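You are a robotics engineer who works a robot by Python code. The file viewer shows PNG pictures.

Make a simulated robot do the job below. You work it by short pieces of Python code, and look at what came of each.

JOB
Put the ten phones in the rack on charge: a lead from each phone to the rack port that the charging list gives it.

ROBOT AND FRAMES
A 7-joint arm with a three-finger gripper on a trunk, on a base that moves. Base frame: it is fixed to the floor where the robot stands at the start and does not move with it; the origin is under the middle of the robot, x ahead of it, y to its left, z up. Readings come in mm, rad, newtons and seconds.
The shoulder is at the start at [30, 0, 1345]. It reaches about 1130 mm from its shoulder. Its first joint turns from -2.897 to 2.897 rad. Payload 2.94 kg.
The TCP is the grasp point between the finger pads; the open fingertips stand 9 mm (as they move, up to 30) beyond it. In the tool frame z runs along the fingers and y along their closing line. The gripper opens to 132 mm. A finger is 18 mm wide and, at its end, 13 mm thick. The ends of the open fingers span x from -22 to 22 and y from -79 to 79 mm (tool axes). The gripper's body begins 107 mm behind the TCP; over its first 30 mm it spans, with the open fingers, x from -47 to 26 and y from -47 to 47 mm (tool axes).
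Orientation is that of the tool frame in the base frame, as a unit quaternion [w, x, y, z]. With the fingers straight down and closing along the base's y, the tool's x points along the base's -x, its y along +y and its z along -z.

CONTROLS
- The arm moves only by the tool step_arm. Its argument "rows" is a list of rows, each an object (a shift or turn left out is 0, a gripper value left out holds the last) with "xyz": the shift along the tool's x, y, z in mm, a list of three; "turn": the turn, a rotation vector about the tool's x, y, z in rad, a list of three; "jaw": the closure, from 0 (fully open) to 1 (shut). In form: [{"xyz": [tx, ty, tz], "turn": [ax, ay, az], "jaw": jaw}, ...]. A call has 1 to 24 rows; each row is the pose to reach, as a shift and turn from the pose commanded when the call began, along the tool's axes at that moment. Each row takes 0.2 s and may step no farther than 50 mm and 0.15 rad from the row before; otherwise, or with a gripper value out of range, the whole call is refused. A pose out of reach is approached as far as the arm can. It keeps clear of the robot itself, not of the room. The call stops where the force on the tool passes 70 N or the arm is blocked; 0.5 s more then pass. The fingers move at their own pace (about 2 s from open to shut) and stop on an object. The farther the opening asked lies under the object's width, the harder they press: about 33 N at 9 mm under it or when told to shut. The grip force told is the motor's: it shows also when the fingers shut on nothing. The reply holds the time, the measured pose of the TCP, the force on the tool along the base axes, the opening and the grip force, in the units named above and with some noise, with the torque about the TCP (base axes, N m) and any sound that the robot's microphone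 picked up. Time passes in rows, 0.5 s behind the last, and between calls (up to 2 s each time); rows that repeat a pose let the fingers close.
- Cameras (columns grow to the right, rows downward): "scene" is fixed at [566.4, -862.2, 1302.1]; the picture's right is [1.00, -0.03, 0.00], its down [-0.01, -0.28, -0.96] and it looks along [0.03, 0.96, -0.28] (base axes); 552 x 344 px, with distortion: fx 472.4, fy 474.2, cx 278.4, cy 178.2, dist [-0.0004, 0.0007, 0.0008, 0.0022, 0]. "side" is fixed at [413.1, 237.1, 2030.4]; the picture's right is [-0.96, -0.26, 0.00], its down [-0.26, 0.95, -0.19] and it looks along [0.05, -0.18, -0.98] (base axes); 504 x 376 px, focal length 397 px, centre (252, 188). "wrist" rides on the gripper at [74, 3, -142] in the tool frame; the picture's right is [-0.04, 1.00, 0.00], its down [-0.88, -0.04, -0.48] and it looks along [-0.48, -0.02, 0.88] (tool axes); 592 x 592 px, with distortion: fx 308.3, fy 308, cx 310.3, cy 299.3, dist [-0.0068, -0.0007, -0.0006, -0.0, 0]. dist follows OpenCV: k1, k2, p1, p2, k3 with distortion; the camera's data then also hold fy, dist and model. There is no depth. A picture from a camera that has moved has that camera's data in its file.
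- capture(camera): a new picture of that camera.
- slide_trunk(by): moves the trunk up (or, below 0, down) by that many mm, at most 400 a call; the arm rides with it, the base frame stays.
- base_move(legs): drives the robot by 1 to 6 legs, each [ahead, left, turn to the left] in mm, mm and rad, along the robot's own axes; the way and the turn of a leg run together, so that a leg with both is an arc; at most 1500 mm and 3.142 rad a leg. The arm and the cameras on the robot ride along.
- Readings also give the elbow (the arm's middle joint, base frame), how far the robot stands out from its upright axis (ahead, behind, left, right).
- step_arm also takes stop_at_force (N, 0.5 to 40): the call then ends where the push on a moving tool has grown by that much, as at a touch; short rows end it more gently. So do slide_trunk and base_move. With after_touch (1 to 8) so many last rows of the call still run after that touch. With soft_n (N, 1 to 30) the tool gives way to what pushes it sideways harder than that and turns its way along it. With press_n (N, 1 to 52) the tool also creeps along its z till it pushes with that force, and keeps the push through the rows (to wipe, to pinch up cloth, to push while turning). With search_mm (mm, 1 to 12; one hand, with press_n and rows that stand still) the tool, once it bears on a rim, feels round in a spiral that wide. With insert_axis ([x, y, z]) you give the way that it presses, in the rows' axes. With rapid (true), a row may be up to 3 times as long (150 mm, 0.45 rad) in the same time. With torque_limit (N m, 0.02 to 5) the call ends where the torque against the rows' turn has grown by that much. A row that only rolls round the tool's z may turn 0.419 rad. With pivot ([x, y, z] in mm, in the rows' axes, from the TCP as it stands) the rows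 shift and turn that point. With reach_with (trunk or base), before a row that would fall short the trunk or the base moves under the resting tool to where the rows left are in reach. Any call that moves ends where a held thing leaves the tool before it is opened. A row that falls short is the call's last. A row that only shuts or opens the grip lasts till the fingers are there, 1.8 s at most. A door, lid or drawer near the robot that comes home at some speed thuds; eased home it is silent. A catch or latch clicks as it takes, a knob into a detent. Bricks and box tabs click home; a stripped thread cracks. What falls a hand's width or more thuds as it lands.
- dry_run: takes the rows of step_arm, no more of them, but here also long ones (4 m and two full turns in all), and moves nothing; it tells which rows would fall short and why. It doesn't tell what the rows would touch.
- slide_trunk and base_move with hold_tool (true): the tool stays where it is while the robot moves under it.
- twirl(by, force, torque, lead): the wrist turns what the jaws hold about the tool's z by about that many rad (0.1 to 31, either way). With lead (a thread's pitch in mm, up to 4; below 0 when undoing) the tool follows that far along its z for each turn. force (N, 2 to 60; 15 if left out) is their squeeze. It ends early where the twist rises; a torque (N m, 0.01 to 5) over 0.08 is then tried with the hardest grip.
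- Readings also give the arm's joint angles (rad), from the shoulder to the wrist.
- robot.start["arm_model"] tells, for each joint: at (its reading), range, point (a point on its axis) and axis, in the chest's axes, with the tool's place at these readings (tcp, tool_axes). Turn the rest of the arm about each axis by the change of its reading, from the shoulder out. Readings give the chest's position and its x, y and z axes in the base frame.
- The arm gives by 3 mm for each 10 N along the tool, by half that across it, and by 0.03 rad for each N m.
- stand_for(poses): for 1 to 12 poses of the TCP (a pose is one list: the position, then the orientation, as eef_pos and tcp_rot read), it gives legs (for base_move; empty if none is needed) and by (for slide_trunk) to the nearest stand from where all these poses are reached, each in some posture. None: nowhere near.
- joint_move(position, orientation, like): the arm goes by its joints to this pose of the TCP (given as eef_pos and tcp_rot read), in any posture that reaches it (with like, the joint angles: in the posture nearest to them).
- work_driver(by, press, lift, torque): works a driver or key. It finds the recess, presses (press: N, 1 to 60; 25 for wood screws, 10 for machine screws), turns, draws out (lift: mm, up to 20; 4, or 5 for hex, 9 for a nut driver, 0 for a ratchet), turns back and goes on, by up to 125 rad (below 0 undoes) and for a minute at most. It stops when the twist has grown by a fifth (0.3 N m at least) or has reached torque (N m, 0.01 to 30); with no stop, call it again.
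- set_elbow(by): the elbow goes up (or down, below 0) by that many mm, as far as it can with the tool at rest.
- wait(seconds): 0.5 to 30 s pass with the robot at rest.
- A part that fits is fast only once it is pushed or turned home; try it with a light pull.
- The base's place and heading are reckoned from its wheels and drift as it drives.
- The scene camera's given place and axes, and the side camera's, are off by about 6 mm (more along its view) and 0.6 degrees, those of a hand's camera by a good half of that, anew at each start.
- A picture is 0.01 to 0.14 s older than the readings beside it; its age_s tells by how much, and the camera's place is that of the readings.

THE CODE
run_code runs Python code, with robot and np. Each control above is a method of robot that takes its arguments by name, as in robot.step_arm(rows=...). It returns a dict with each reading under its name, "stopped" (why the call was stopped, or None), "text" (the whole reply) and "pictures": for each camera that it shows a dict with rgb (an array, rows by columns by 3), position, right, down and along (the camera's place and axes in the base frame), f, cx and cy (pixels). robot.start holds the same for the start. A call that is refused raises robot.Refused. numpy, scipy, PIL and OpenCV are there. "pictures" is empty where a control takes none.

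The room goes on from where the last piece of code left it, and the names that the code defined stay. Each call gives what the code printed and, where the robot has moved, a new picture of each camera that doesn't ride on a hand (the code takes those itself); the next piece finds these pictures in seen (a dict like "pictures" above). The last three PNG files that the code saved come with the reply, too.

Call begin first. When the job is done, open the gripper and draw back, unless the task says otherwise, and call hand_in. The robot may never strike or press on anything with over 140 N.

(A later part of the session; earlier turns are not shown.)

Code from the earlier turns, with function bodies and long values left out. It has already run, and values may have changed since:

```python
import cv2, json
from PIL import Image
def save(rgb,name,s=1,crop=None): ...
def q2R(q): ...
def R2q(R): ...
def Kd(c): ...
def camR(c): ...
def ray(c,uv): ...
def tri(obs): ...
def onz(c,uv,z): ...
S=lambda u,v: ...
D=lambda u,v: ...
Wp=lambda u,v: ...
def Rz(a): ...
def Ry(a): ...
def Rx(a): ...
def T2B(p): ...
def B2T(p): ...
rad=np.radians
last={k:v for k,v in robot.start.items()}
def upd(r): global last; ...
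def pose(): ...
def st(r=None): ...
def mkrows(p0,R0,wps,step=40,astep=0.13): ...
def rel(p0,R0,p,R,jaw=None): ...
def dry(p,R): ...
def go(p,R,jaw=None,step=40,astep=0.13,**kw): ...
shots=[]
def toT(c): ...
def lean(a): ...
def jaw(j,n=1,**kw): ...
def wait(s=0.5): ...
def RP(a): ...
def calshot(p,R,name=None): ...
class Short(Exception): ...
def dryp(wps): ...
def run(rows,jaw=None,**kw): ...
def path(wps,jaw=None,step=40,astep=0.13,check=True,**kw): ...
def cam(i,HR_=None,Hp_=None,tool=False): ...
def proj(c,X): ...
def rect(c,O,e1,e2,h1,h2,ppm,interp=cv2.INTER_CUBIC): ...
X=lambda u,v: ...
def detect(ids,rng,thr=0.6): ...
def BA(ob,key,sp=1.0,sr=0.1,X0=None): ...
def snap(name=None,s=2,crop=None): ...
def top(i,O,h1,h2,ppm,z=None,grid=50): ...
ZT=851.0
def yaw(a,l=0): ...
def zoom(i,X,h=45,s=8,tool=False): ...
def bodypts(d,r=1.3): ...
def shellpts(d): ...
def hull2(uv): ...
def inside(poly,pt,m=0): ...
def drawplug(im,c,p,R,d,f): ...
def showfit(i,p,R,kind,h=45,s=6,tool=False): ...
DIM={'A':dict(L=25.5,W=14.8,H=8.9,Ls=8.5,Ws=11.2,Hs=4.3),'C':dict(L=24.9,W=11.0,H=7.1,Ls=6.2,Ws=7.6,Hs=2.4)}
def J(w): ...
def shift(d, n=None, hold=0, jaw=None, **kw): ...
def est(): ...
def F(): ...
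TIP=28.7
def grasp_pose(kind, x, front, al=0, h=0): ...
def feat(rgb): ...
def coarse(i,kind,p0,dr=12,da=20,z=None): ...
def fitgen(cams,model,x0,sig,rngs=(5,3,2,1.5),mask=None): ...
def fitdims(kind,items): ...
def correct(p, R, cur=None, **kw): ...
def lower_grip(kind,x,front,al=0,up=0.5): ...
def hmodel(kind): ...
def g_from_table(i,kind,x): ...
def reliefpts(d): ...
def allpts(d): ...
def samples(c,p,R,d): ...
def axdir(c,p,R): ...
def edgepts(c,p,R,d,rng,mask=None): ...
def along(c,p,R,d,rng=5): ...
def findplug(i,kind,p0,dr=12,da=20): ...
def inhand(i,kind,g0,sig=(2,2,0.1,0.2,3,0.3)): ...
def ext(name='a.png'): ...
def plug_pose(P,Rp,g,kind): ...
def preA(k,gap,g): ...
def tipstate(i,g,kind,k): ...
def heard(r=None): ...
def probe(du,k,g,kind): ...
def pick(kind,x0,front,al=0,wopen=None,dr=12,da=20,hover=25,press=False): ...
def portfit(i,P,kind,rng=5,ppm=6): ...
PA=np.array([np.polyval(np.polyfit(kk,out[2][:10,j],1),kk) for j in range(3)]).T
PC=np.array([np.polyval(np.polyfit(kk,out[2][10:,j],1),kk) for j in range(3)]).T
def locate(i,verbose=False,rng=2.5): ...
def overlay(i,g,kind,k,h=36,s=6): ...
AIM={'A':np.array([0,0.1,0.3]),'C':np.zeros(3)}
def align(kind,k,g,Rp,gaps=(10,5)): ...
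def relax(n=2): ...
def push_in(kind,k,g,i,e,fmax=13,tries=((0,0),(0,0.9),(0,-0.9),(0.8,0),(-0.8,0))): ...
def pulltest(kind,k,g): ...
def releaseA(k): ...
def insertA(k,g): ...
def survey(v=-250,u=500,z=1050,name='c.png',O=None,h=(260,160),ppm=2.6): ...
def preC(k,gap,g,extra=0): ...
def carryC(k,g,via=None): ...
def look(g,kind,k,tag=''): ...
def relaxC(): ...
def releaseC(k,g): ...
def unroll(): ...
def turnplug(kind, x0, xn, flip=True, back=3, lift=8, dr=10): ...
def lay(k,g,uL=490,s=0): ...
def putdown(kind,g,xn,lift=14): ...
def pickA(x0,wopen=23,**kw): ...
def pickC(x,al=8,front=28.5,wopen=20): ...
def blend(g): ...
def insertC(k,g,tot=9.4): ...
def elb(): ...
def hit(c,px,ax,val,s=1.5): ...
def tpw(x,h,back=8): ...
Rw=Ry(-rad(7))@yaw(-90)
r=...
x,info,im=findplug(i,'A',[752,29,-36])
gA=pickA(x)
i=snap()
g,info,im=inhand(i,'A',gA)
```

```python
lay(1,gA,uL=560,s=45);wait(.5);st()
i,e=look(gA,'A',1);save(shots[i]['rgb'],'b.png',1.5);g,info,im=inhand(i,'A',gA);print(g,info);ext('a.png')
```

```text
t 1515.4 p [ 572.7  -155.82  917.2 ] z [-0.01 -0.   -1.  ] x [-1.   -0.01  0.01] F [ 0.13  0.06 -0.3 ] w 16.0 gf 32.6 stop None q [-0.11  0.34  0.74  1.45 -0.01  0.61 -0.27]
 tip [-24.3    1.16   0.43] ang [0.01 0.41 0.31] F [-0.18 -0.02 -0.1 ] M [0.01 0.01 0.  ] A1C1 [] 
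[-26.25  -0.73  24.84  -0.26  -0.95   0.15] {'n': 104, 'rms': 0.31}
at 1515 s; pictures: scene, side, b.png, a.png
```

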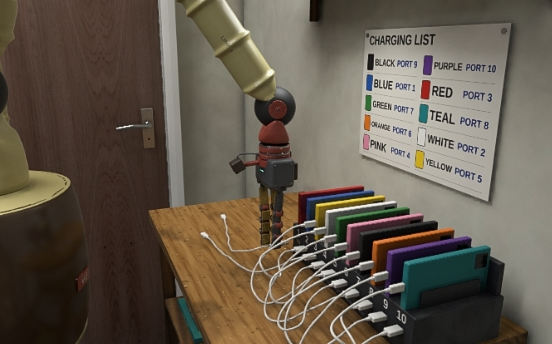

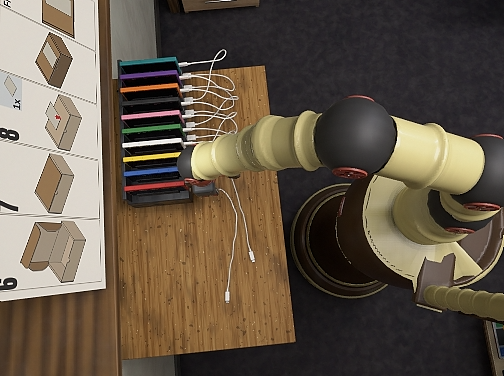

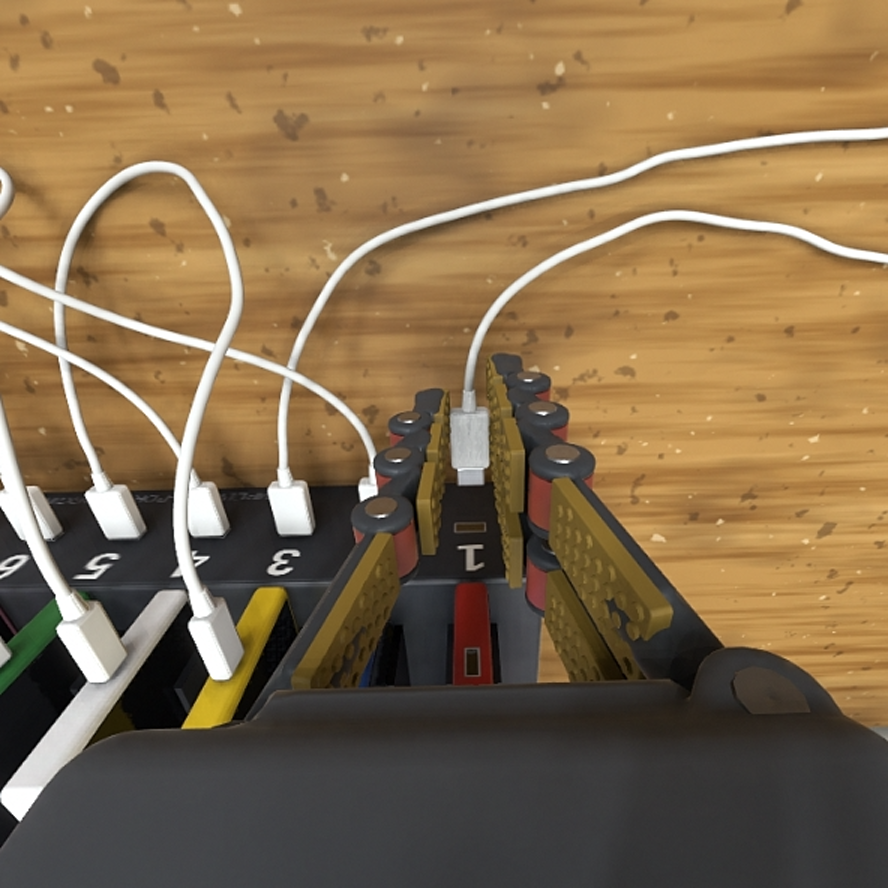

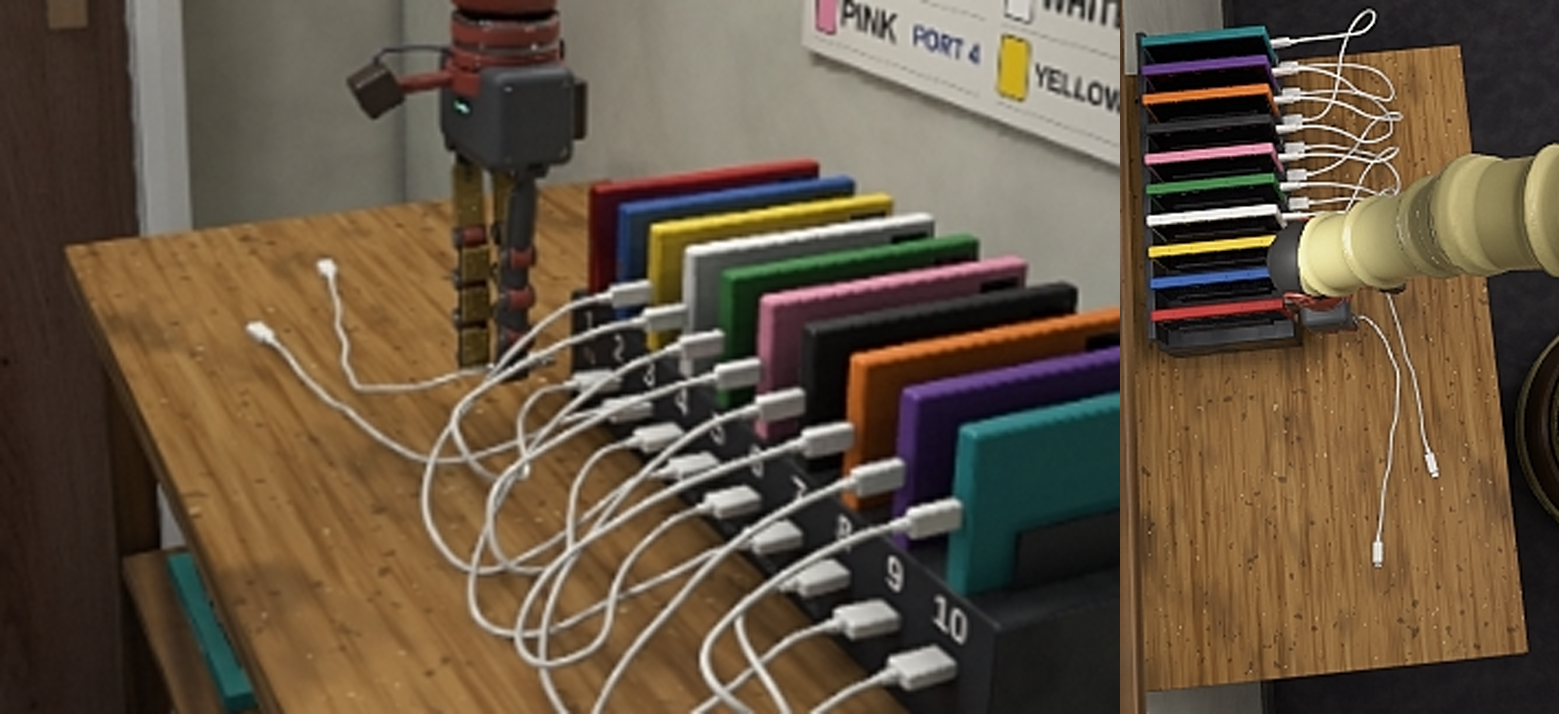

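```python
gA=np.array([-25.9,-0.75,24.85,-0.15,-0.7,0])
i=insertA(1,gA);save(shots[i]['rgb'],'b.png',3,(200,160,460,420));st()
print(pose())
```

```text
start tip [-24.45   0.96   0.39] ang [-0.07  0.37 -0.11] F [-0.18 -0.02 -0.1 ] M [0.01 0.01 0.  ] A1C1 [] 
gap10 tip [-10.93  -0.26   1.55] ang [ 0.07 -0.21 -0.11] F [0.39 0.17 0.2 ] M [0.   0.01 0.03] C1 [] 
gap5 tip [-4.29  0.06 -0.62] ang [ 0.15 -0.16 -0.08] F [ 0.37  0.39 -0.2 ] M [ 0.01 -0.03 -0.03] C1 [] 
trim tip [-4.28  0.61  1.66] ang [ 0.15 -0.18 -0.1 ] F [0.05 0.37 0.32] M [ 0.04 -0.01  0.03] C1 [] 
trim tip [-2.86 -0.04 -0.52] ang [ 0.12 -0.19 -0.13] F [-0.25  0.17 -0.11] M [-0.02 -0.    0.  ] C1 [] 
trim tip [-2.69  0.06  0.44] ang [ 0.14 -0.17 -0.12] F [-0.25  0.14 -0.09] M [ 0.02 -0.02  0.  ] C1 [] 
touch tip [ 3.6   0.34 -0.17] ang [ 0.12  0.02 -0.06] F [-0.21  0.29 -2.1 ] M [-0.06  0.02 -0.03] C1 [] STOP
push tip [ 8.04  0.2  -0.45] ang [ 0.16  0.49 -0.01] F [-7.61 -0.28  2.2 ] M [-0.06  0.15 -0.04] C1 ['heard: snap'] 
pull tip [ 8.02  0.23 -0.36] ang [ 0.05  0.08 -0.22] F [ 1.21 -1.59 -1.97] M [-0.03  0.02 -0.02] C1 [] 
t 1537.5 p [ 576.12 -155.85 1007.4 ] z [-0.01 -0.   -1.  ] x [-1.   -0.02  0.01] F [-0.84  0.32 -0.5 ] w 23.5 gf 0.0 stop None q [-0.11  0.22  0.67  1.49 -0.    0.75 -0.28]
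(array([ 576.12, -155.85, 1007.4 ]), array([[-1.  , -0.02, -0.01],
       [-0.02,  1.  , -0.  ],
       [ 0.01, -0.  , -1.  ]]))
at 1537 s; pictures: scene, side, a.png, b.png
```

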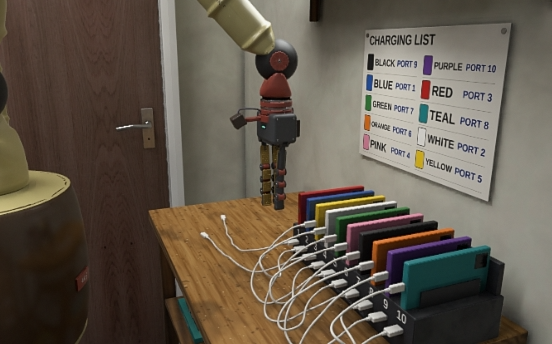

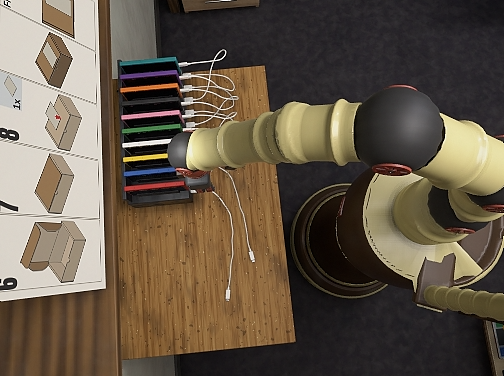

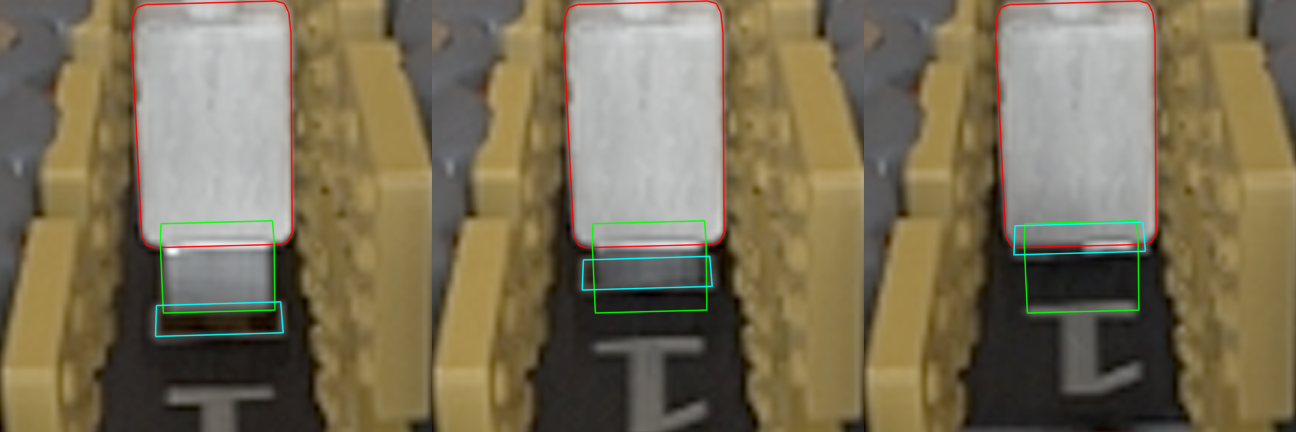

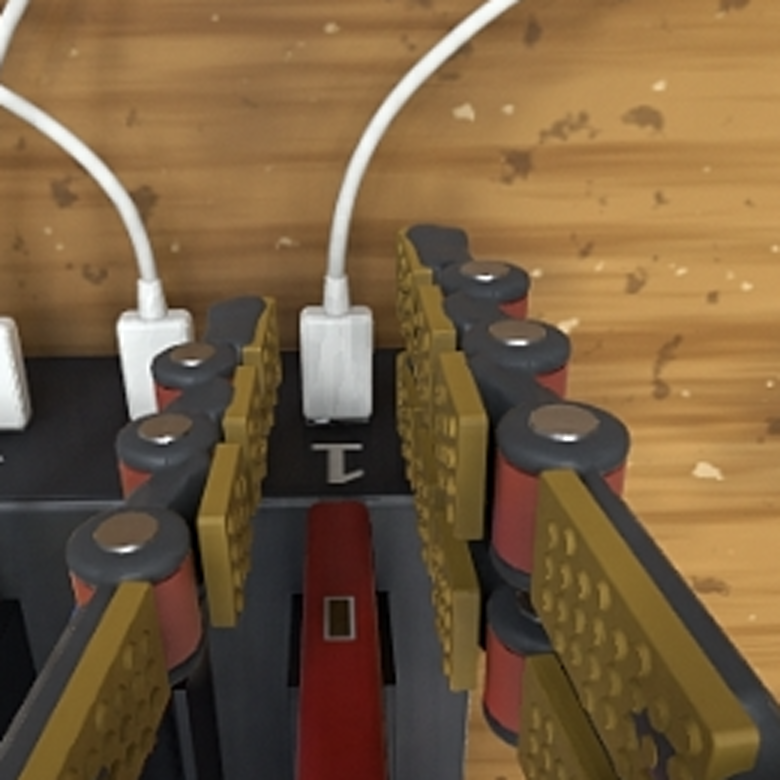

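```python
go([600,-170,1060],yaw(0),step=20)
go([685,-200,1045],yaw(0),jaw=J(130),step=20);wait(1.5)
I=[snap() for _ in range(4)]
i=I[0];print(cam(i)['position'])
rgb=np.mean([shots[j]['rgb'].astype(float) for j in I],0).astype(np.uint8);shots[i]['rgb']=rgb
save(rgb,'b.png',1.5)
im=rect(cam(i),[622,-260,896.5],[0,-1,0],[-1,0,0],130,30,6);Image.fromarray(im).save('a.png')
```

```text
[ 610.23 -200.04 1189.78]
at 1542 s; pictures: scene, side, b.png, a.png
```

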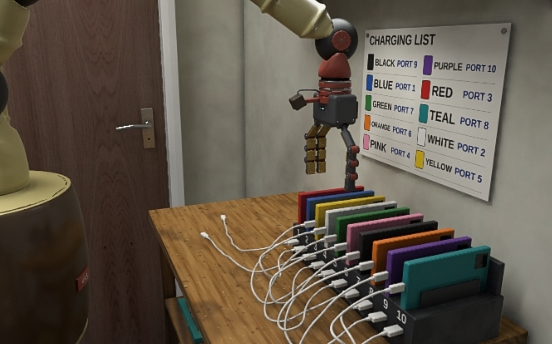

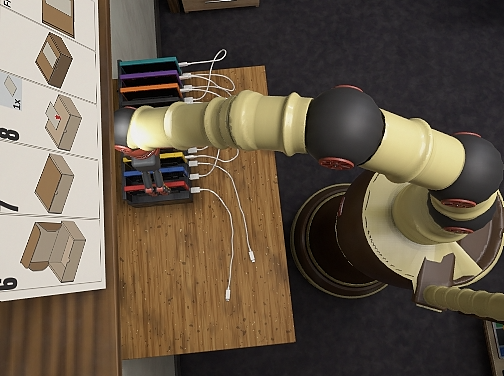

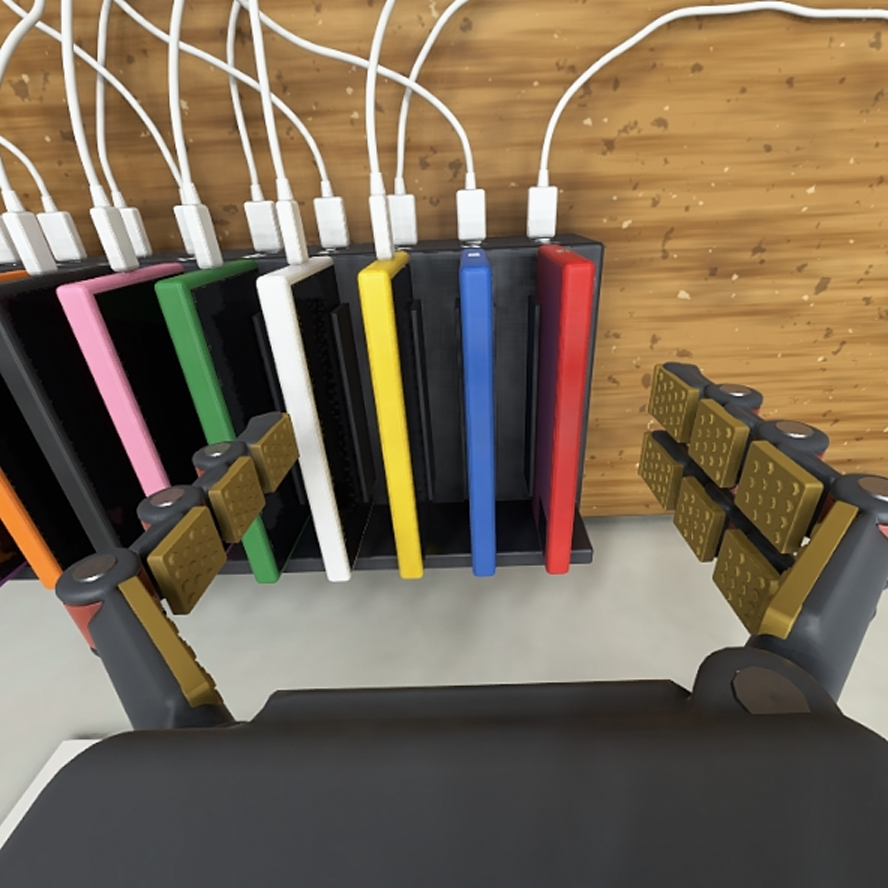

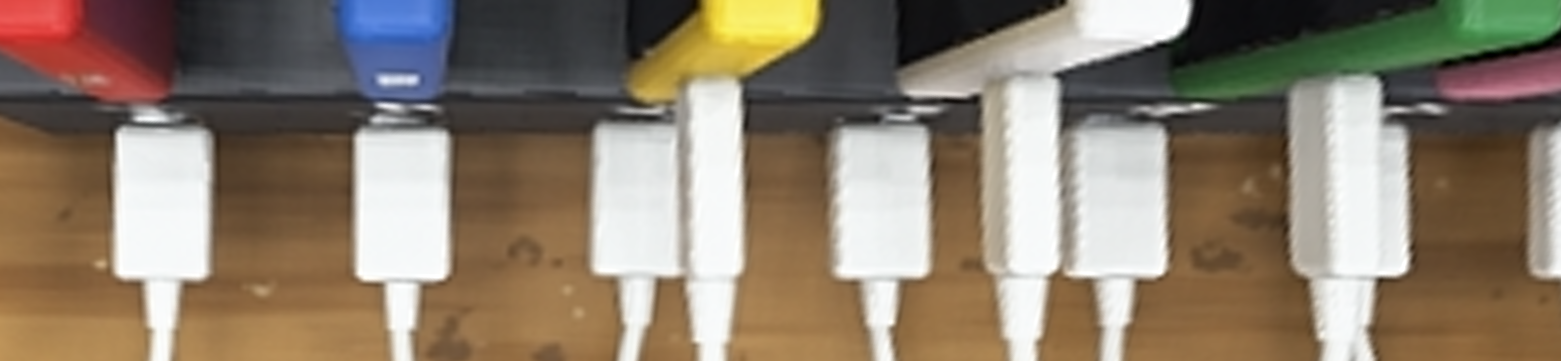

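```python
print(AIM,DIM)
gA=np.array([-26.0,-0.7,24.85,0,0,0])
def seatA(k,h=0,out=0.5): return plug_pose(PA[k-1]+[-out,0,h+0.3],np.eye(3),gA,'A')
go([620,-197,1060],yaw(0),step=20);jaw(J(23))
go([590,-197,1010],yaw(0),step=15,stop_at_force=3)
go(*seatA(2,40),step=10,stop_at_force=3);st()
i,e=look(gA,'A',2,'above')
correct(*seatA(2,12),cur=(shots[i]['tp'],shots[i]['tR2']),stop_at_force=3);st()
i,e=look(gA,'A',2,'above');save(shots[i]['rgb'],'b.png',3,(200,160,460,420))
```

```text
{'A': array([0. , 0.1, 0.4]), 'C': array([ 0. , -0.1,  0.1])} {'A': {'L': np.float64(25.470928163425377), 'W': 15.8, 'H': np.float64(7.587722970953873), 'Ls': 8.5, 'Ws': 12, 'Hs': 4.5}, 'C': {'L': 25.4, 'W': 11.9, 'H': 6.3, 'Ls': 5.7, 'Ws': 8.3, 'Hs': 2.5}}
t 1551.7 p [ 604.92 -196.22  957.4 ] z [ 0. -0. -1.] x [-1.  0. -0.] F [ 0.45 -0.5  -0.4 ] w 23.1 gf 0.0 stop None q [-0.06  0.37  0.67  1.38  0.    0.71 -0.31]
above tip [ 7.68  0.67 40.19] ang [-0.06 -0.1  -0.13] F [ 0.45 -0.5  -0.4 ] M [0.02 0.02 0.01] C2 [] 
t 1553.2 p [ 605.65 -196.83  930.1 ] z [-0. -0. -1.] x [-1.   -0.01  0.  ] F [-0.11 -0.28  0.4 ] w 23.1 gf 0.0 stop None q [-0.06  0.41  0.68  1.36 -0.    0.68 -0.32]
above tip [ 8.3   0.44 13.17] ang [-0.12 -0.01  0.4 ] F [-0.11 -0.28  0.4 ] M [-0.02  0.02  0.01] C2 []
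at 1553 s; pictures: scene, side, b.png
```

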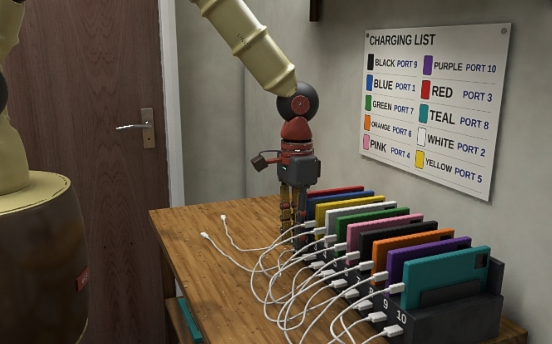

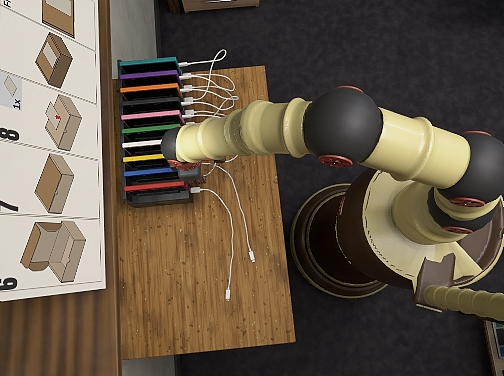

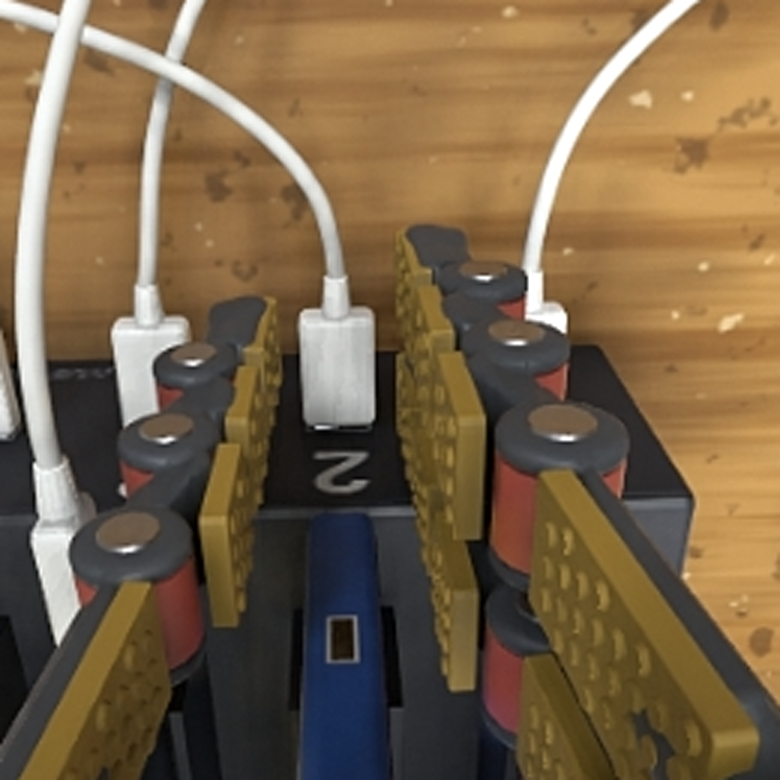

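```python
def crop(i): return cv2.resize(shots[i]['rgb'][250:345,272:356],None,fx=5,fy=5,interpolation=cv2.INTER_CUBIC)
def press_home(k):
    i,e=look(gA,'A',k,'above')
    correct(*seatA(k,0,1.5),cur=(shots[i]['tp'],shots[i]['tR2']),stop_at_force=3);st()
    i,e=look(gA,'A',k,'down');ims=[crop(i)]
    if abs(e[1]-0.3)>0.6: shift([0,0.3-e[1],0],1,hold=2);i,e=look(gA,'A',k,'down')
    jaw(1);relax();i,e=look(gA,'A',k,'shut');ims.append(crop(i));print(last['gripper_width'])
    shift([4,0,0],10,stop_at_force=14);i,e=look(gA,'A',k,'push');ims.append(crop(i))
    relax(3);i,e=look(gA,'A',k,'relaxed');ims.append(crop(i))
    jaw(J(23));i,e=look(gA,'A',k,'open');ims.append(crop(i))
    Image.fromarray(np.hstack(ims)).save('a.png')
press_home(2)
```

```text
above tip [ 8.3   0.44 13.17] ang [-0.12 -0.01  0.4 ] F [-0.11 -0.28  0.4 ] M [-0.02  0.02  0.01] C2 [] 
t 1554.3 p [ 602.45 -196.24  917.5 ] z [ 0.01  0.01 -1.  ] x [-1.    0.   -0.01] F [0.87 0.31 0.1 ] w 23.1 gf 0.0 stop None q [-0.05  0.43  0.69  1.36  0.01  0.65 -0.32]
down tip [5.92 1.   0.89] ang [ 0.27 -0.21 -0.06] F [0.87 0.31 0.1 ] M [-0.03 -0.02  0.03] C2 [] 
down tip [ 6.73 -0.35 -0.07] ang [ 0.3  -0.22 -0.05] F [-0.26  0.02  0.16] M [-0.01 -0.03 -0.01] C2 [] 
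shut tip [ 6.76 -0.03 -0.  ] ang [ 0.32 -0.07 -0.02] F [ 0.16  1.01 -0.1 ] M [ 0.09 -0.02  0.07] C2 [] 
16.2
push tip [ 7.28 -0.   -0.53] ang [ 0.35  0.36 -0.02] F [-7.92  0.59  1.6 ] M [0.04 0.13 0.  ] C2 [] 
relaxed tip [ 6.97  0.07 -0.21] ang [0.3  0.01 0.04] F [-0.69  1.07  0.68] M [0.03 0.02 0.03] C2 [] 
open tip [ 7.34 -0.18  0.  ] ang [0.29 0.04 0.04] F [-0.4   0.57 -0.43] M [-0.    0.02 -0.01] C2 []
at 1563 s; pictures: scene, side
```

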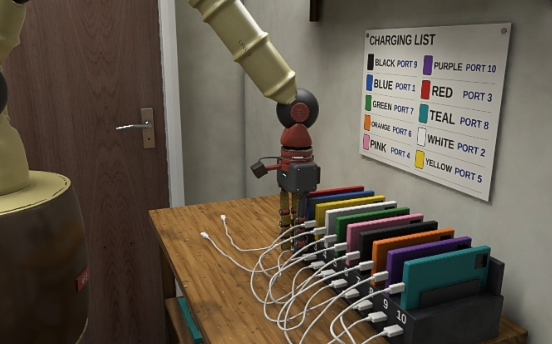

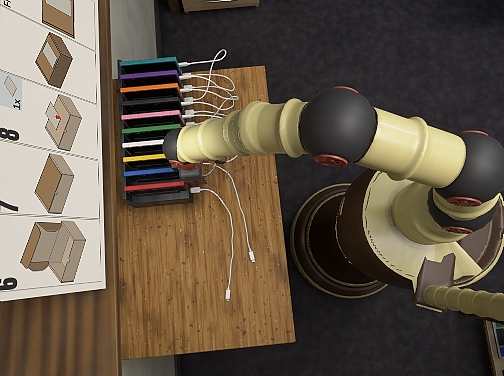

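```python
n=len(shots);im=np.hstack([crop(j) for j in (n-5,n-4,n-3,n-2,n-1)]);print(im.shape)
Image.fromarray(np.vstack([im[:,:1260],np.hstack([im[:,1260:],im[:,:420]*0])])).save('d.png')
```

```text
(475, 2100, 3)
at 1563 s; pictures: d.png
```

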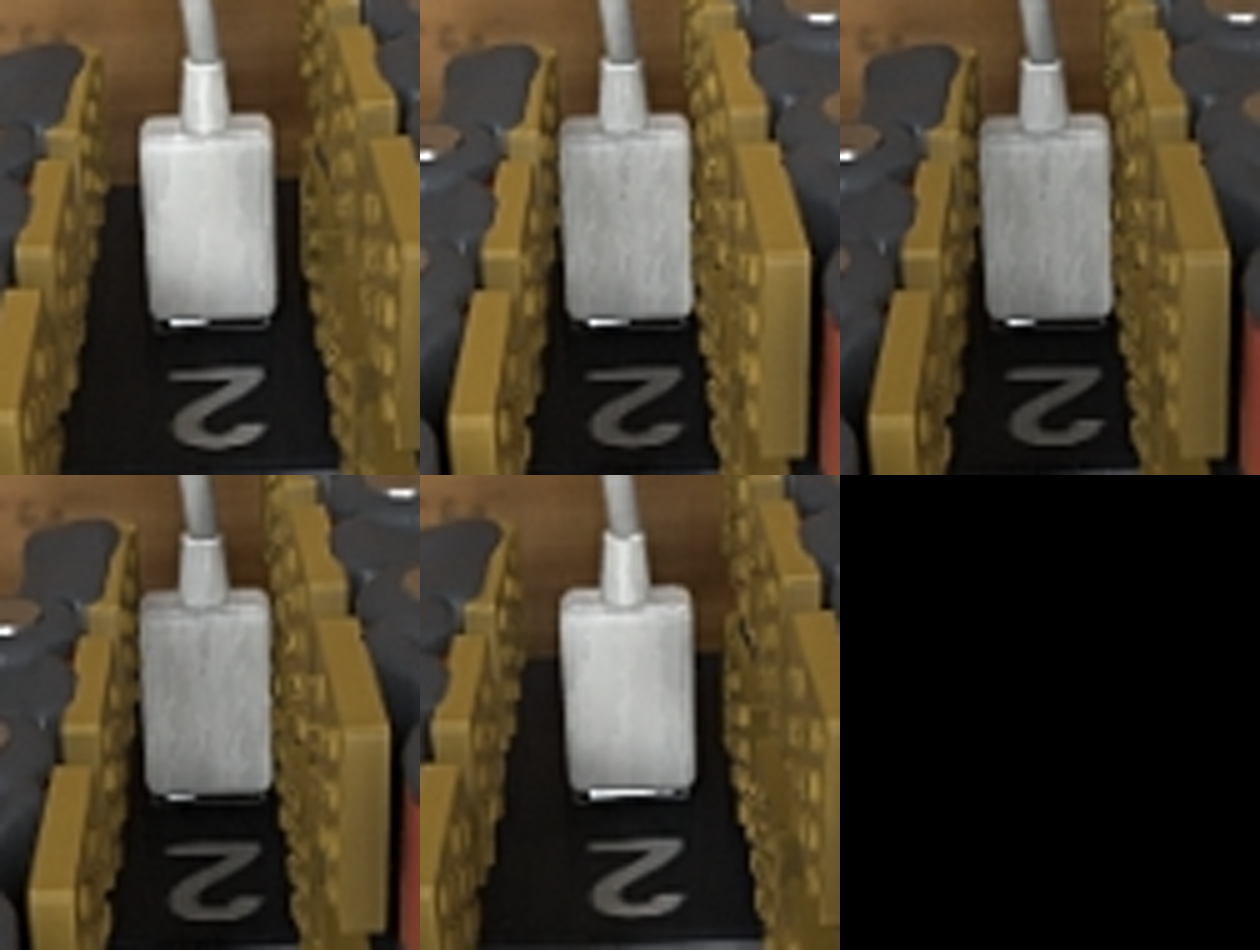

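```python
ims=[]
jaw(1);relax();i,e=look(gA,'A',2,'shut');ims.append(crop(i))
shift([7.5,0,0],18,hold=2,stop_at_force=17);i,e=look(gA,'A',2,'push');ims.append(crop(i))
relax(4);i,e=look(gA,'A',2,'relaxed');ims.append(crop(i))
Image.fromarray(np.hstack(ims)).save('d.png')
```

```text
shut tip [ 6.99  0.7  -0.04] ang [0.28 0.18 0.08] F [-0.43  0.56  0.45] M [0.03 0.01 0.06] C2 [] 
push tip [ 8.44  0.61 -0.68] ang [ 0.26  0.95 -0.01] F [-13.79  -1.25   2.38] M [-0.05  0.26 -0.02] C2 [] 
relaxed tip [7.74 0.6  0.53] ang [0.29 0.27 0.11] F [-0.25  0.34 -0.52] M [0.01 0.07 0.03] C2 []
at 1574 s; pictures: scene, side, d.png
```

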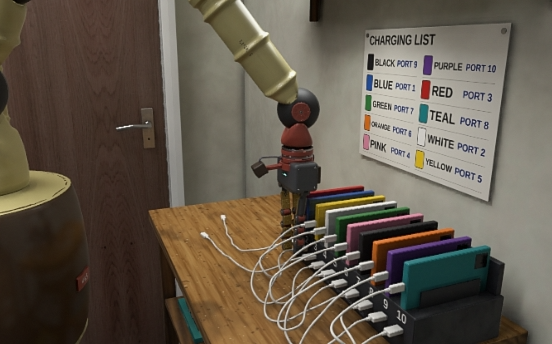

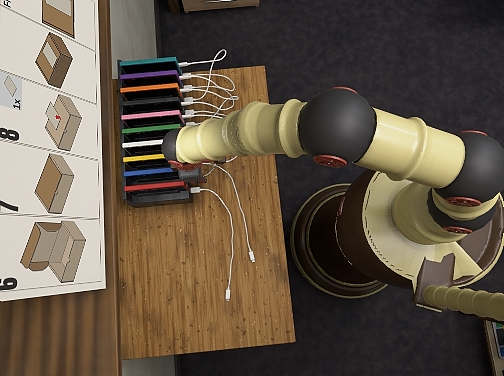

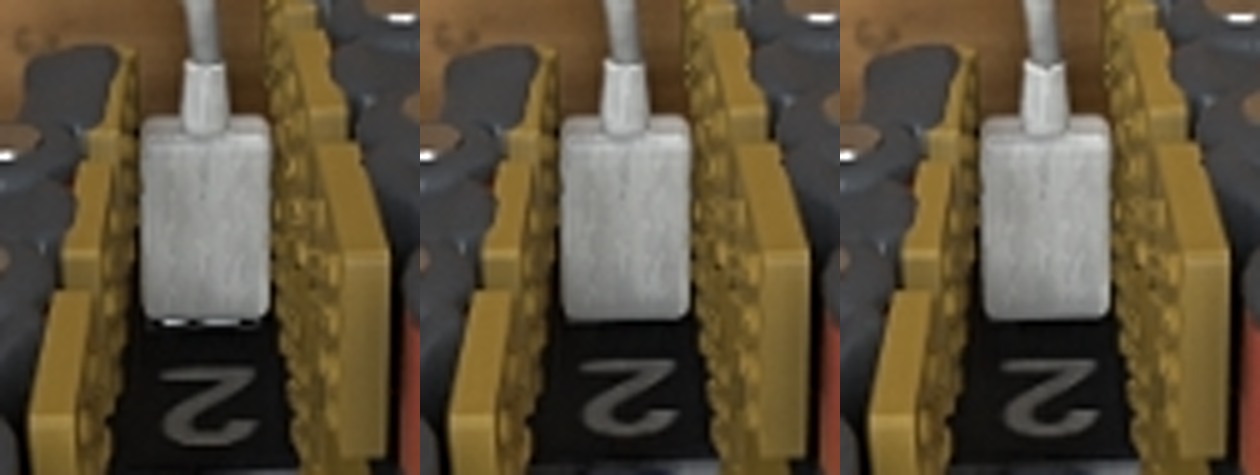

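```python
jaw(J(23));shift([-2,0,20],4,stop_at_force=4);st()
go(*seatA(1,22),step=8,stop_at_force=3);st()
def press_home(k):
    i,e=look(gA,'A',k,'above')
    correct(*seatA(k,0,1.5),cur=(shots[i]['tp'],shots[i]['tR2']),stop_at_force=3);st()
    i,e=look(gA,'A',k,'down');ims=[]
    if abs(e[1]-0.3)>0.6 or abs(e[2])>1: shift([0,0.3-e[1],-e[2]],1,hold=2);i,e=look(gA,'A',k,'down')
    jaw(1);relax();i,e=look(gA,'A',k,'shut');ims.append(crop(i));print(last['gripper_width'])
    shift([7.5,0,0],18,hold=2,stop_at_force=17);i,e=look(gA,'A',k,'push');ims.append(crop(i))
    relax(4);i,e=look(gA,'A',k,'relaxed')
    jaw(J(23));i,e=look(gA,'A',k,'open');ims.append(crop(i))
    Image.fromarray(np.hstack(ims)).save('d.png')
press_home(1)
```

```text
t 1577.2 p [ 602.84 -196.06  937.5 ] z [-0.01  0.   -1.  ] x [-1.   -0.    0.01] F [-0.04  0.45 -0.1 ] w 23.6 gf 0.1 stop None q [-0.05  0.4   0.67  1.37  0.    0.69 -0.32]
t 1579.2 p [ 606.35 -156.69  940.9 ] z [ 0.    0.01 -1.  ] x [-1. -0. -0.] F [-0.42  0.59  0.3 ] w 23.6 gf 0.0 stop None q [-0.12  0.37  0.68  1.4   0.01  0.67 -0.26]
above tip [ 8.47  0.46 22.97] ang [ 0.42 -0.19  0.17] F [-0.42  0.59  0.3 ] M [-0.03 -0.03 -0.02] C1 [] 
t 1580.5 p [ 604.  -156.1  917.5] z [-0. -0. -1.] x [-1.    0.01  0.  ] F [ 0.81  0.44 -0.2 ] w 23.6 gf 0.0 stop None q [-0.12  0.41  0.7   1.39 -0.    0.64 -0.24]
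down tip [ 6.85 -0.32 -0.24] ang [-0.12  0.24 -0.47] F [ 0.81  0.44 -0.2 ] M [-0.02  0.02  0.01] C1 [] 
down tip [ 6.72 -0.16  0.3 ] ang [-0.13  0.15 -0.47] F [-0.75  0.14 -0.06] M [ 0.    0.01 -0.01] C1 [] 
shut tip [ 6.99 -0.09  0.12] ang [-0.24 -0.08 -0.4 ] F [0.16 1.09 0.08] M [ 0.02 -0.01  0.04] C1 [] 
16.1
push tip [8.12 0.02 0.02] ang [-0.21  0.83 -0.49] F [-14.95  -1.43   4.54] M [-0.02  0.23 -0.04] C1 [] 
relaxed tip [7.83 0.06 0.31] ang [-0.23  0.22 -0.35] F [-0.6   0.59 -0.21] M [0.02 0.15 0.05] C1 [] 
open tip [ 7.41  0.25 -0.43] ang [-0.44 -0.2  -0.35] F [ 0.07  0.16 -1.39] M [-0.02  0.02  0.01] C1 []
at 1594 s; pictures: scene, side, d.png
```

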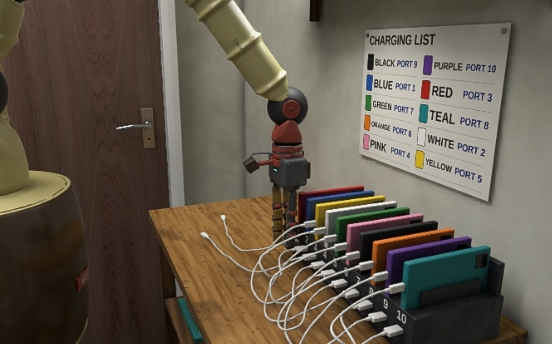

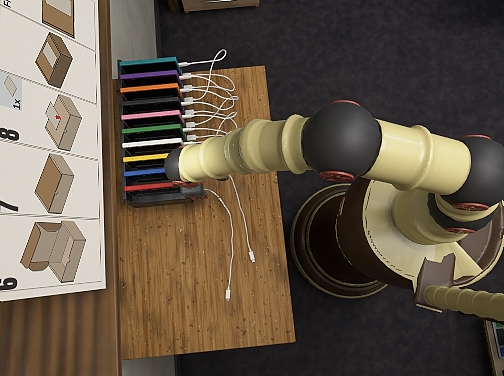

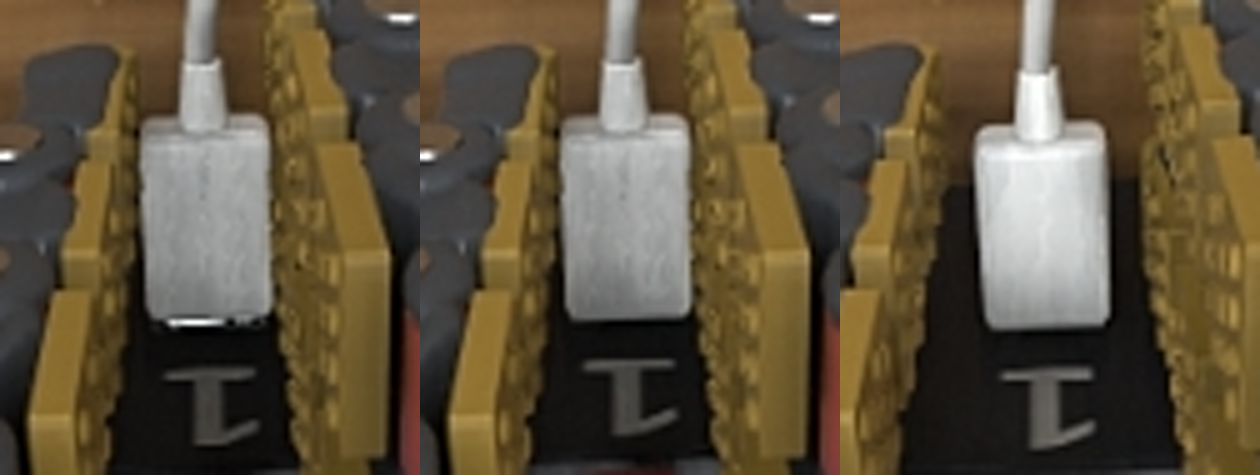

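```python
shift([-2,0,20],4,stop_at_force=4);shift([-15,0,70],5,stop_at_force=5);st()
go([600,-170,1050],yaw(0),step=20)
def avgshot(n=4):
    I=[]
    for _ in range(n): wait(.5);I.append(snap())
    i=I[0];shots[i]['rgb']=np.mean([shots[j]['rgb'].astype(float) for j in I],0).astype(np.uint8);return i
TS={}
for v in (-237,-357,-477):
    go([690,v,1040],yaw(0),jaw=J(130),step=20);wait(1);TS[v]=avgshot()
def strip(i,z,vc=-337):
    im=rect(cam(i),[620,vc,z],[0,-1,0],[-1,0,0],205,26,4.4);return im
Image.fromarray(np.vstack([strip(TS[v],896.5) for v in TS])).save('a.png')
Image.fromarray(np.vstack([strip(TS[v],969.7) for v in TS])).save('b.png')
```

```text
t 1598.6 p [ 588.5  -155.16 1006.5 ] z [ 0.   -0.01 -1.  ] x [-1.    0.01 -0.  ] F [-0.43  0.27 -0.1 ] w 23.7 gf 0.0 stop None q [-0.12  0.25  0.65  1.48 -0.01  0.75 -0.24]
at 1615 s; pictures: scene, side, a.png, b.png
```

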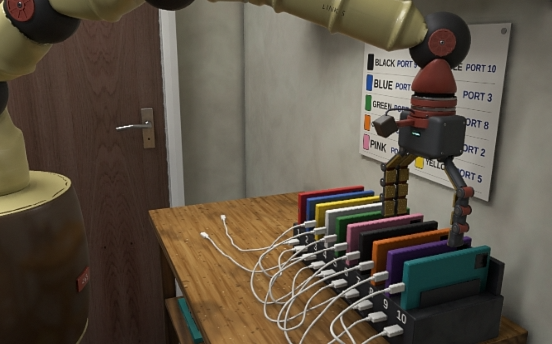

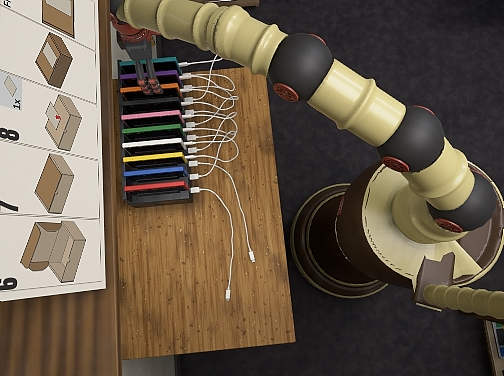

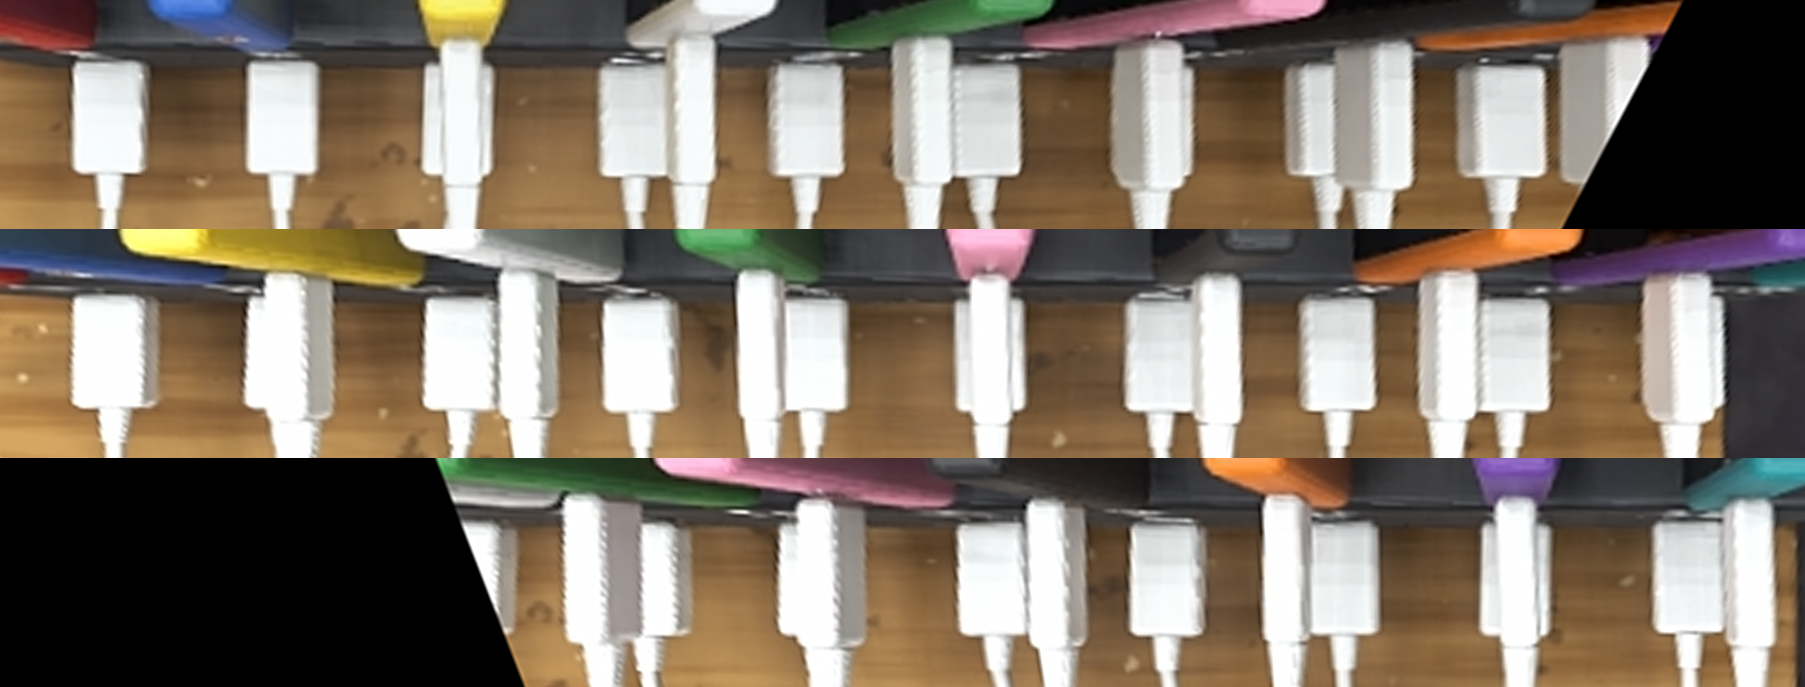

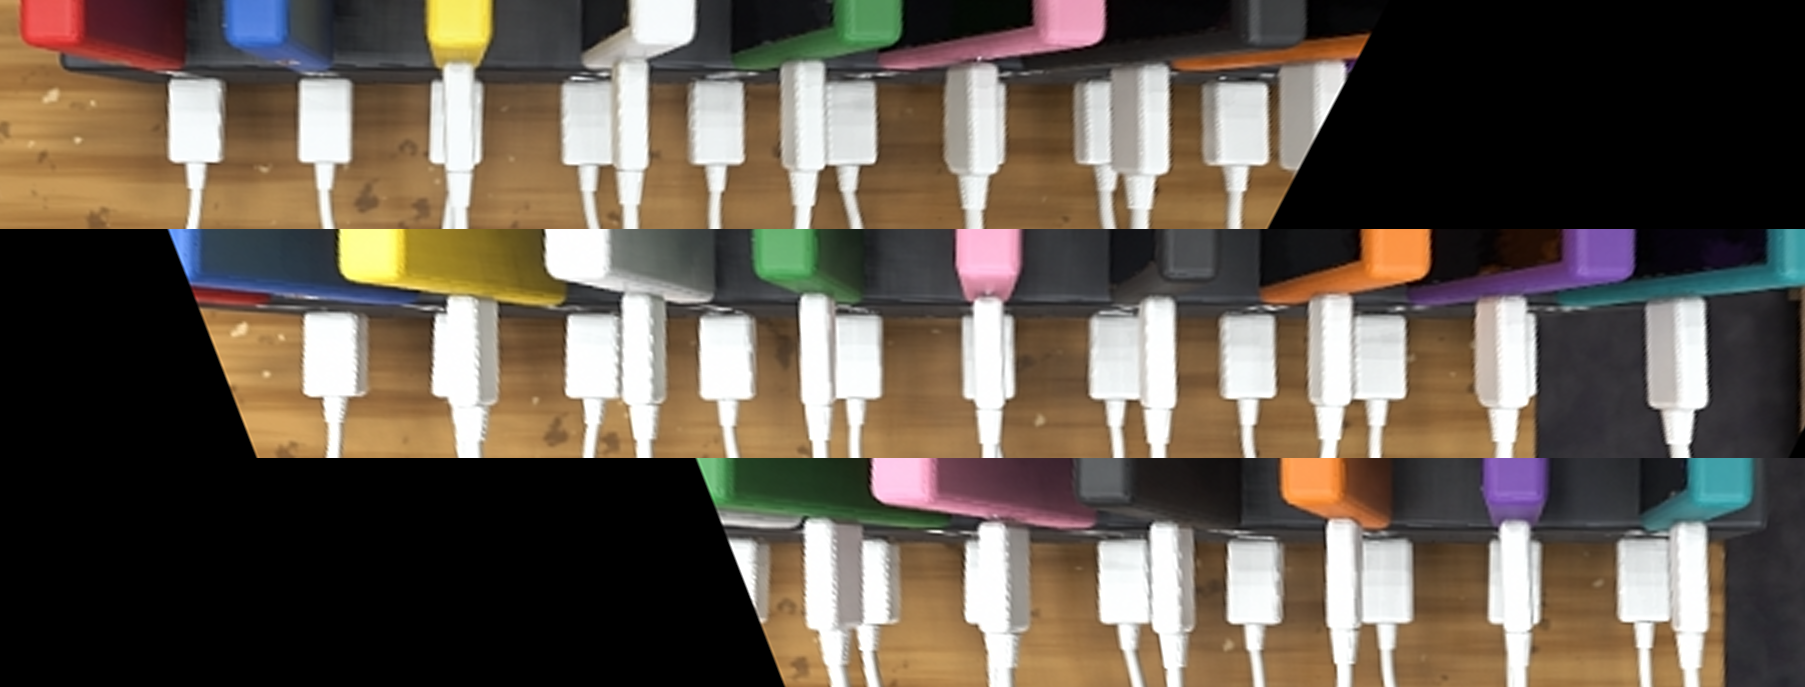

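```python
def gapviews(slots,name='d.png'):
    ims=[]
    for k in slots:
        v=PC[k-1][1]
        go([700,v,1032],yaw(0),step=20);wait(.5);i=avgshot(3)
        im=rect(cam(i),[626,v,967],[0,-1,0],[-1,0,0],12,24,12).copy();cv2.putText(im,str(k),(5,30),0,1,(255,255,0),2);ims.append(im)
    Image.fromarray(np.hstack(ims)).save(name);return ims
G=gapviews([10,9,8,7,6,5,4,3])
Image.fromarray(np.vstack([np.hstack(G[::-1][:4]),np.hstack(G[::-1][4:])])).save('d.png')
```

```text
at 1641 s; pictures: scene, side, d.png
```

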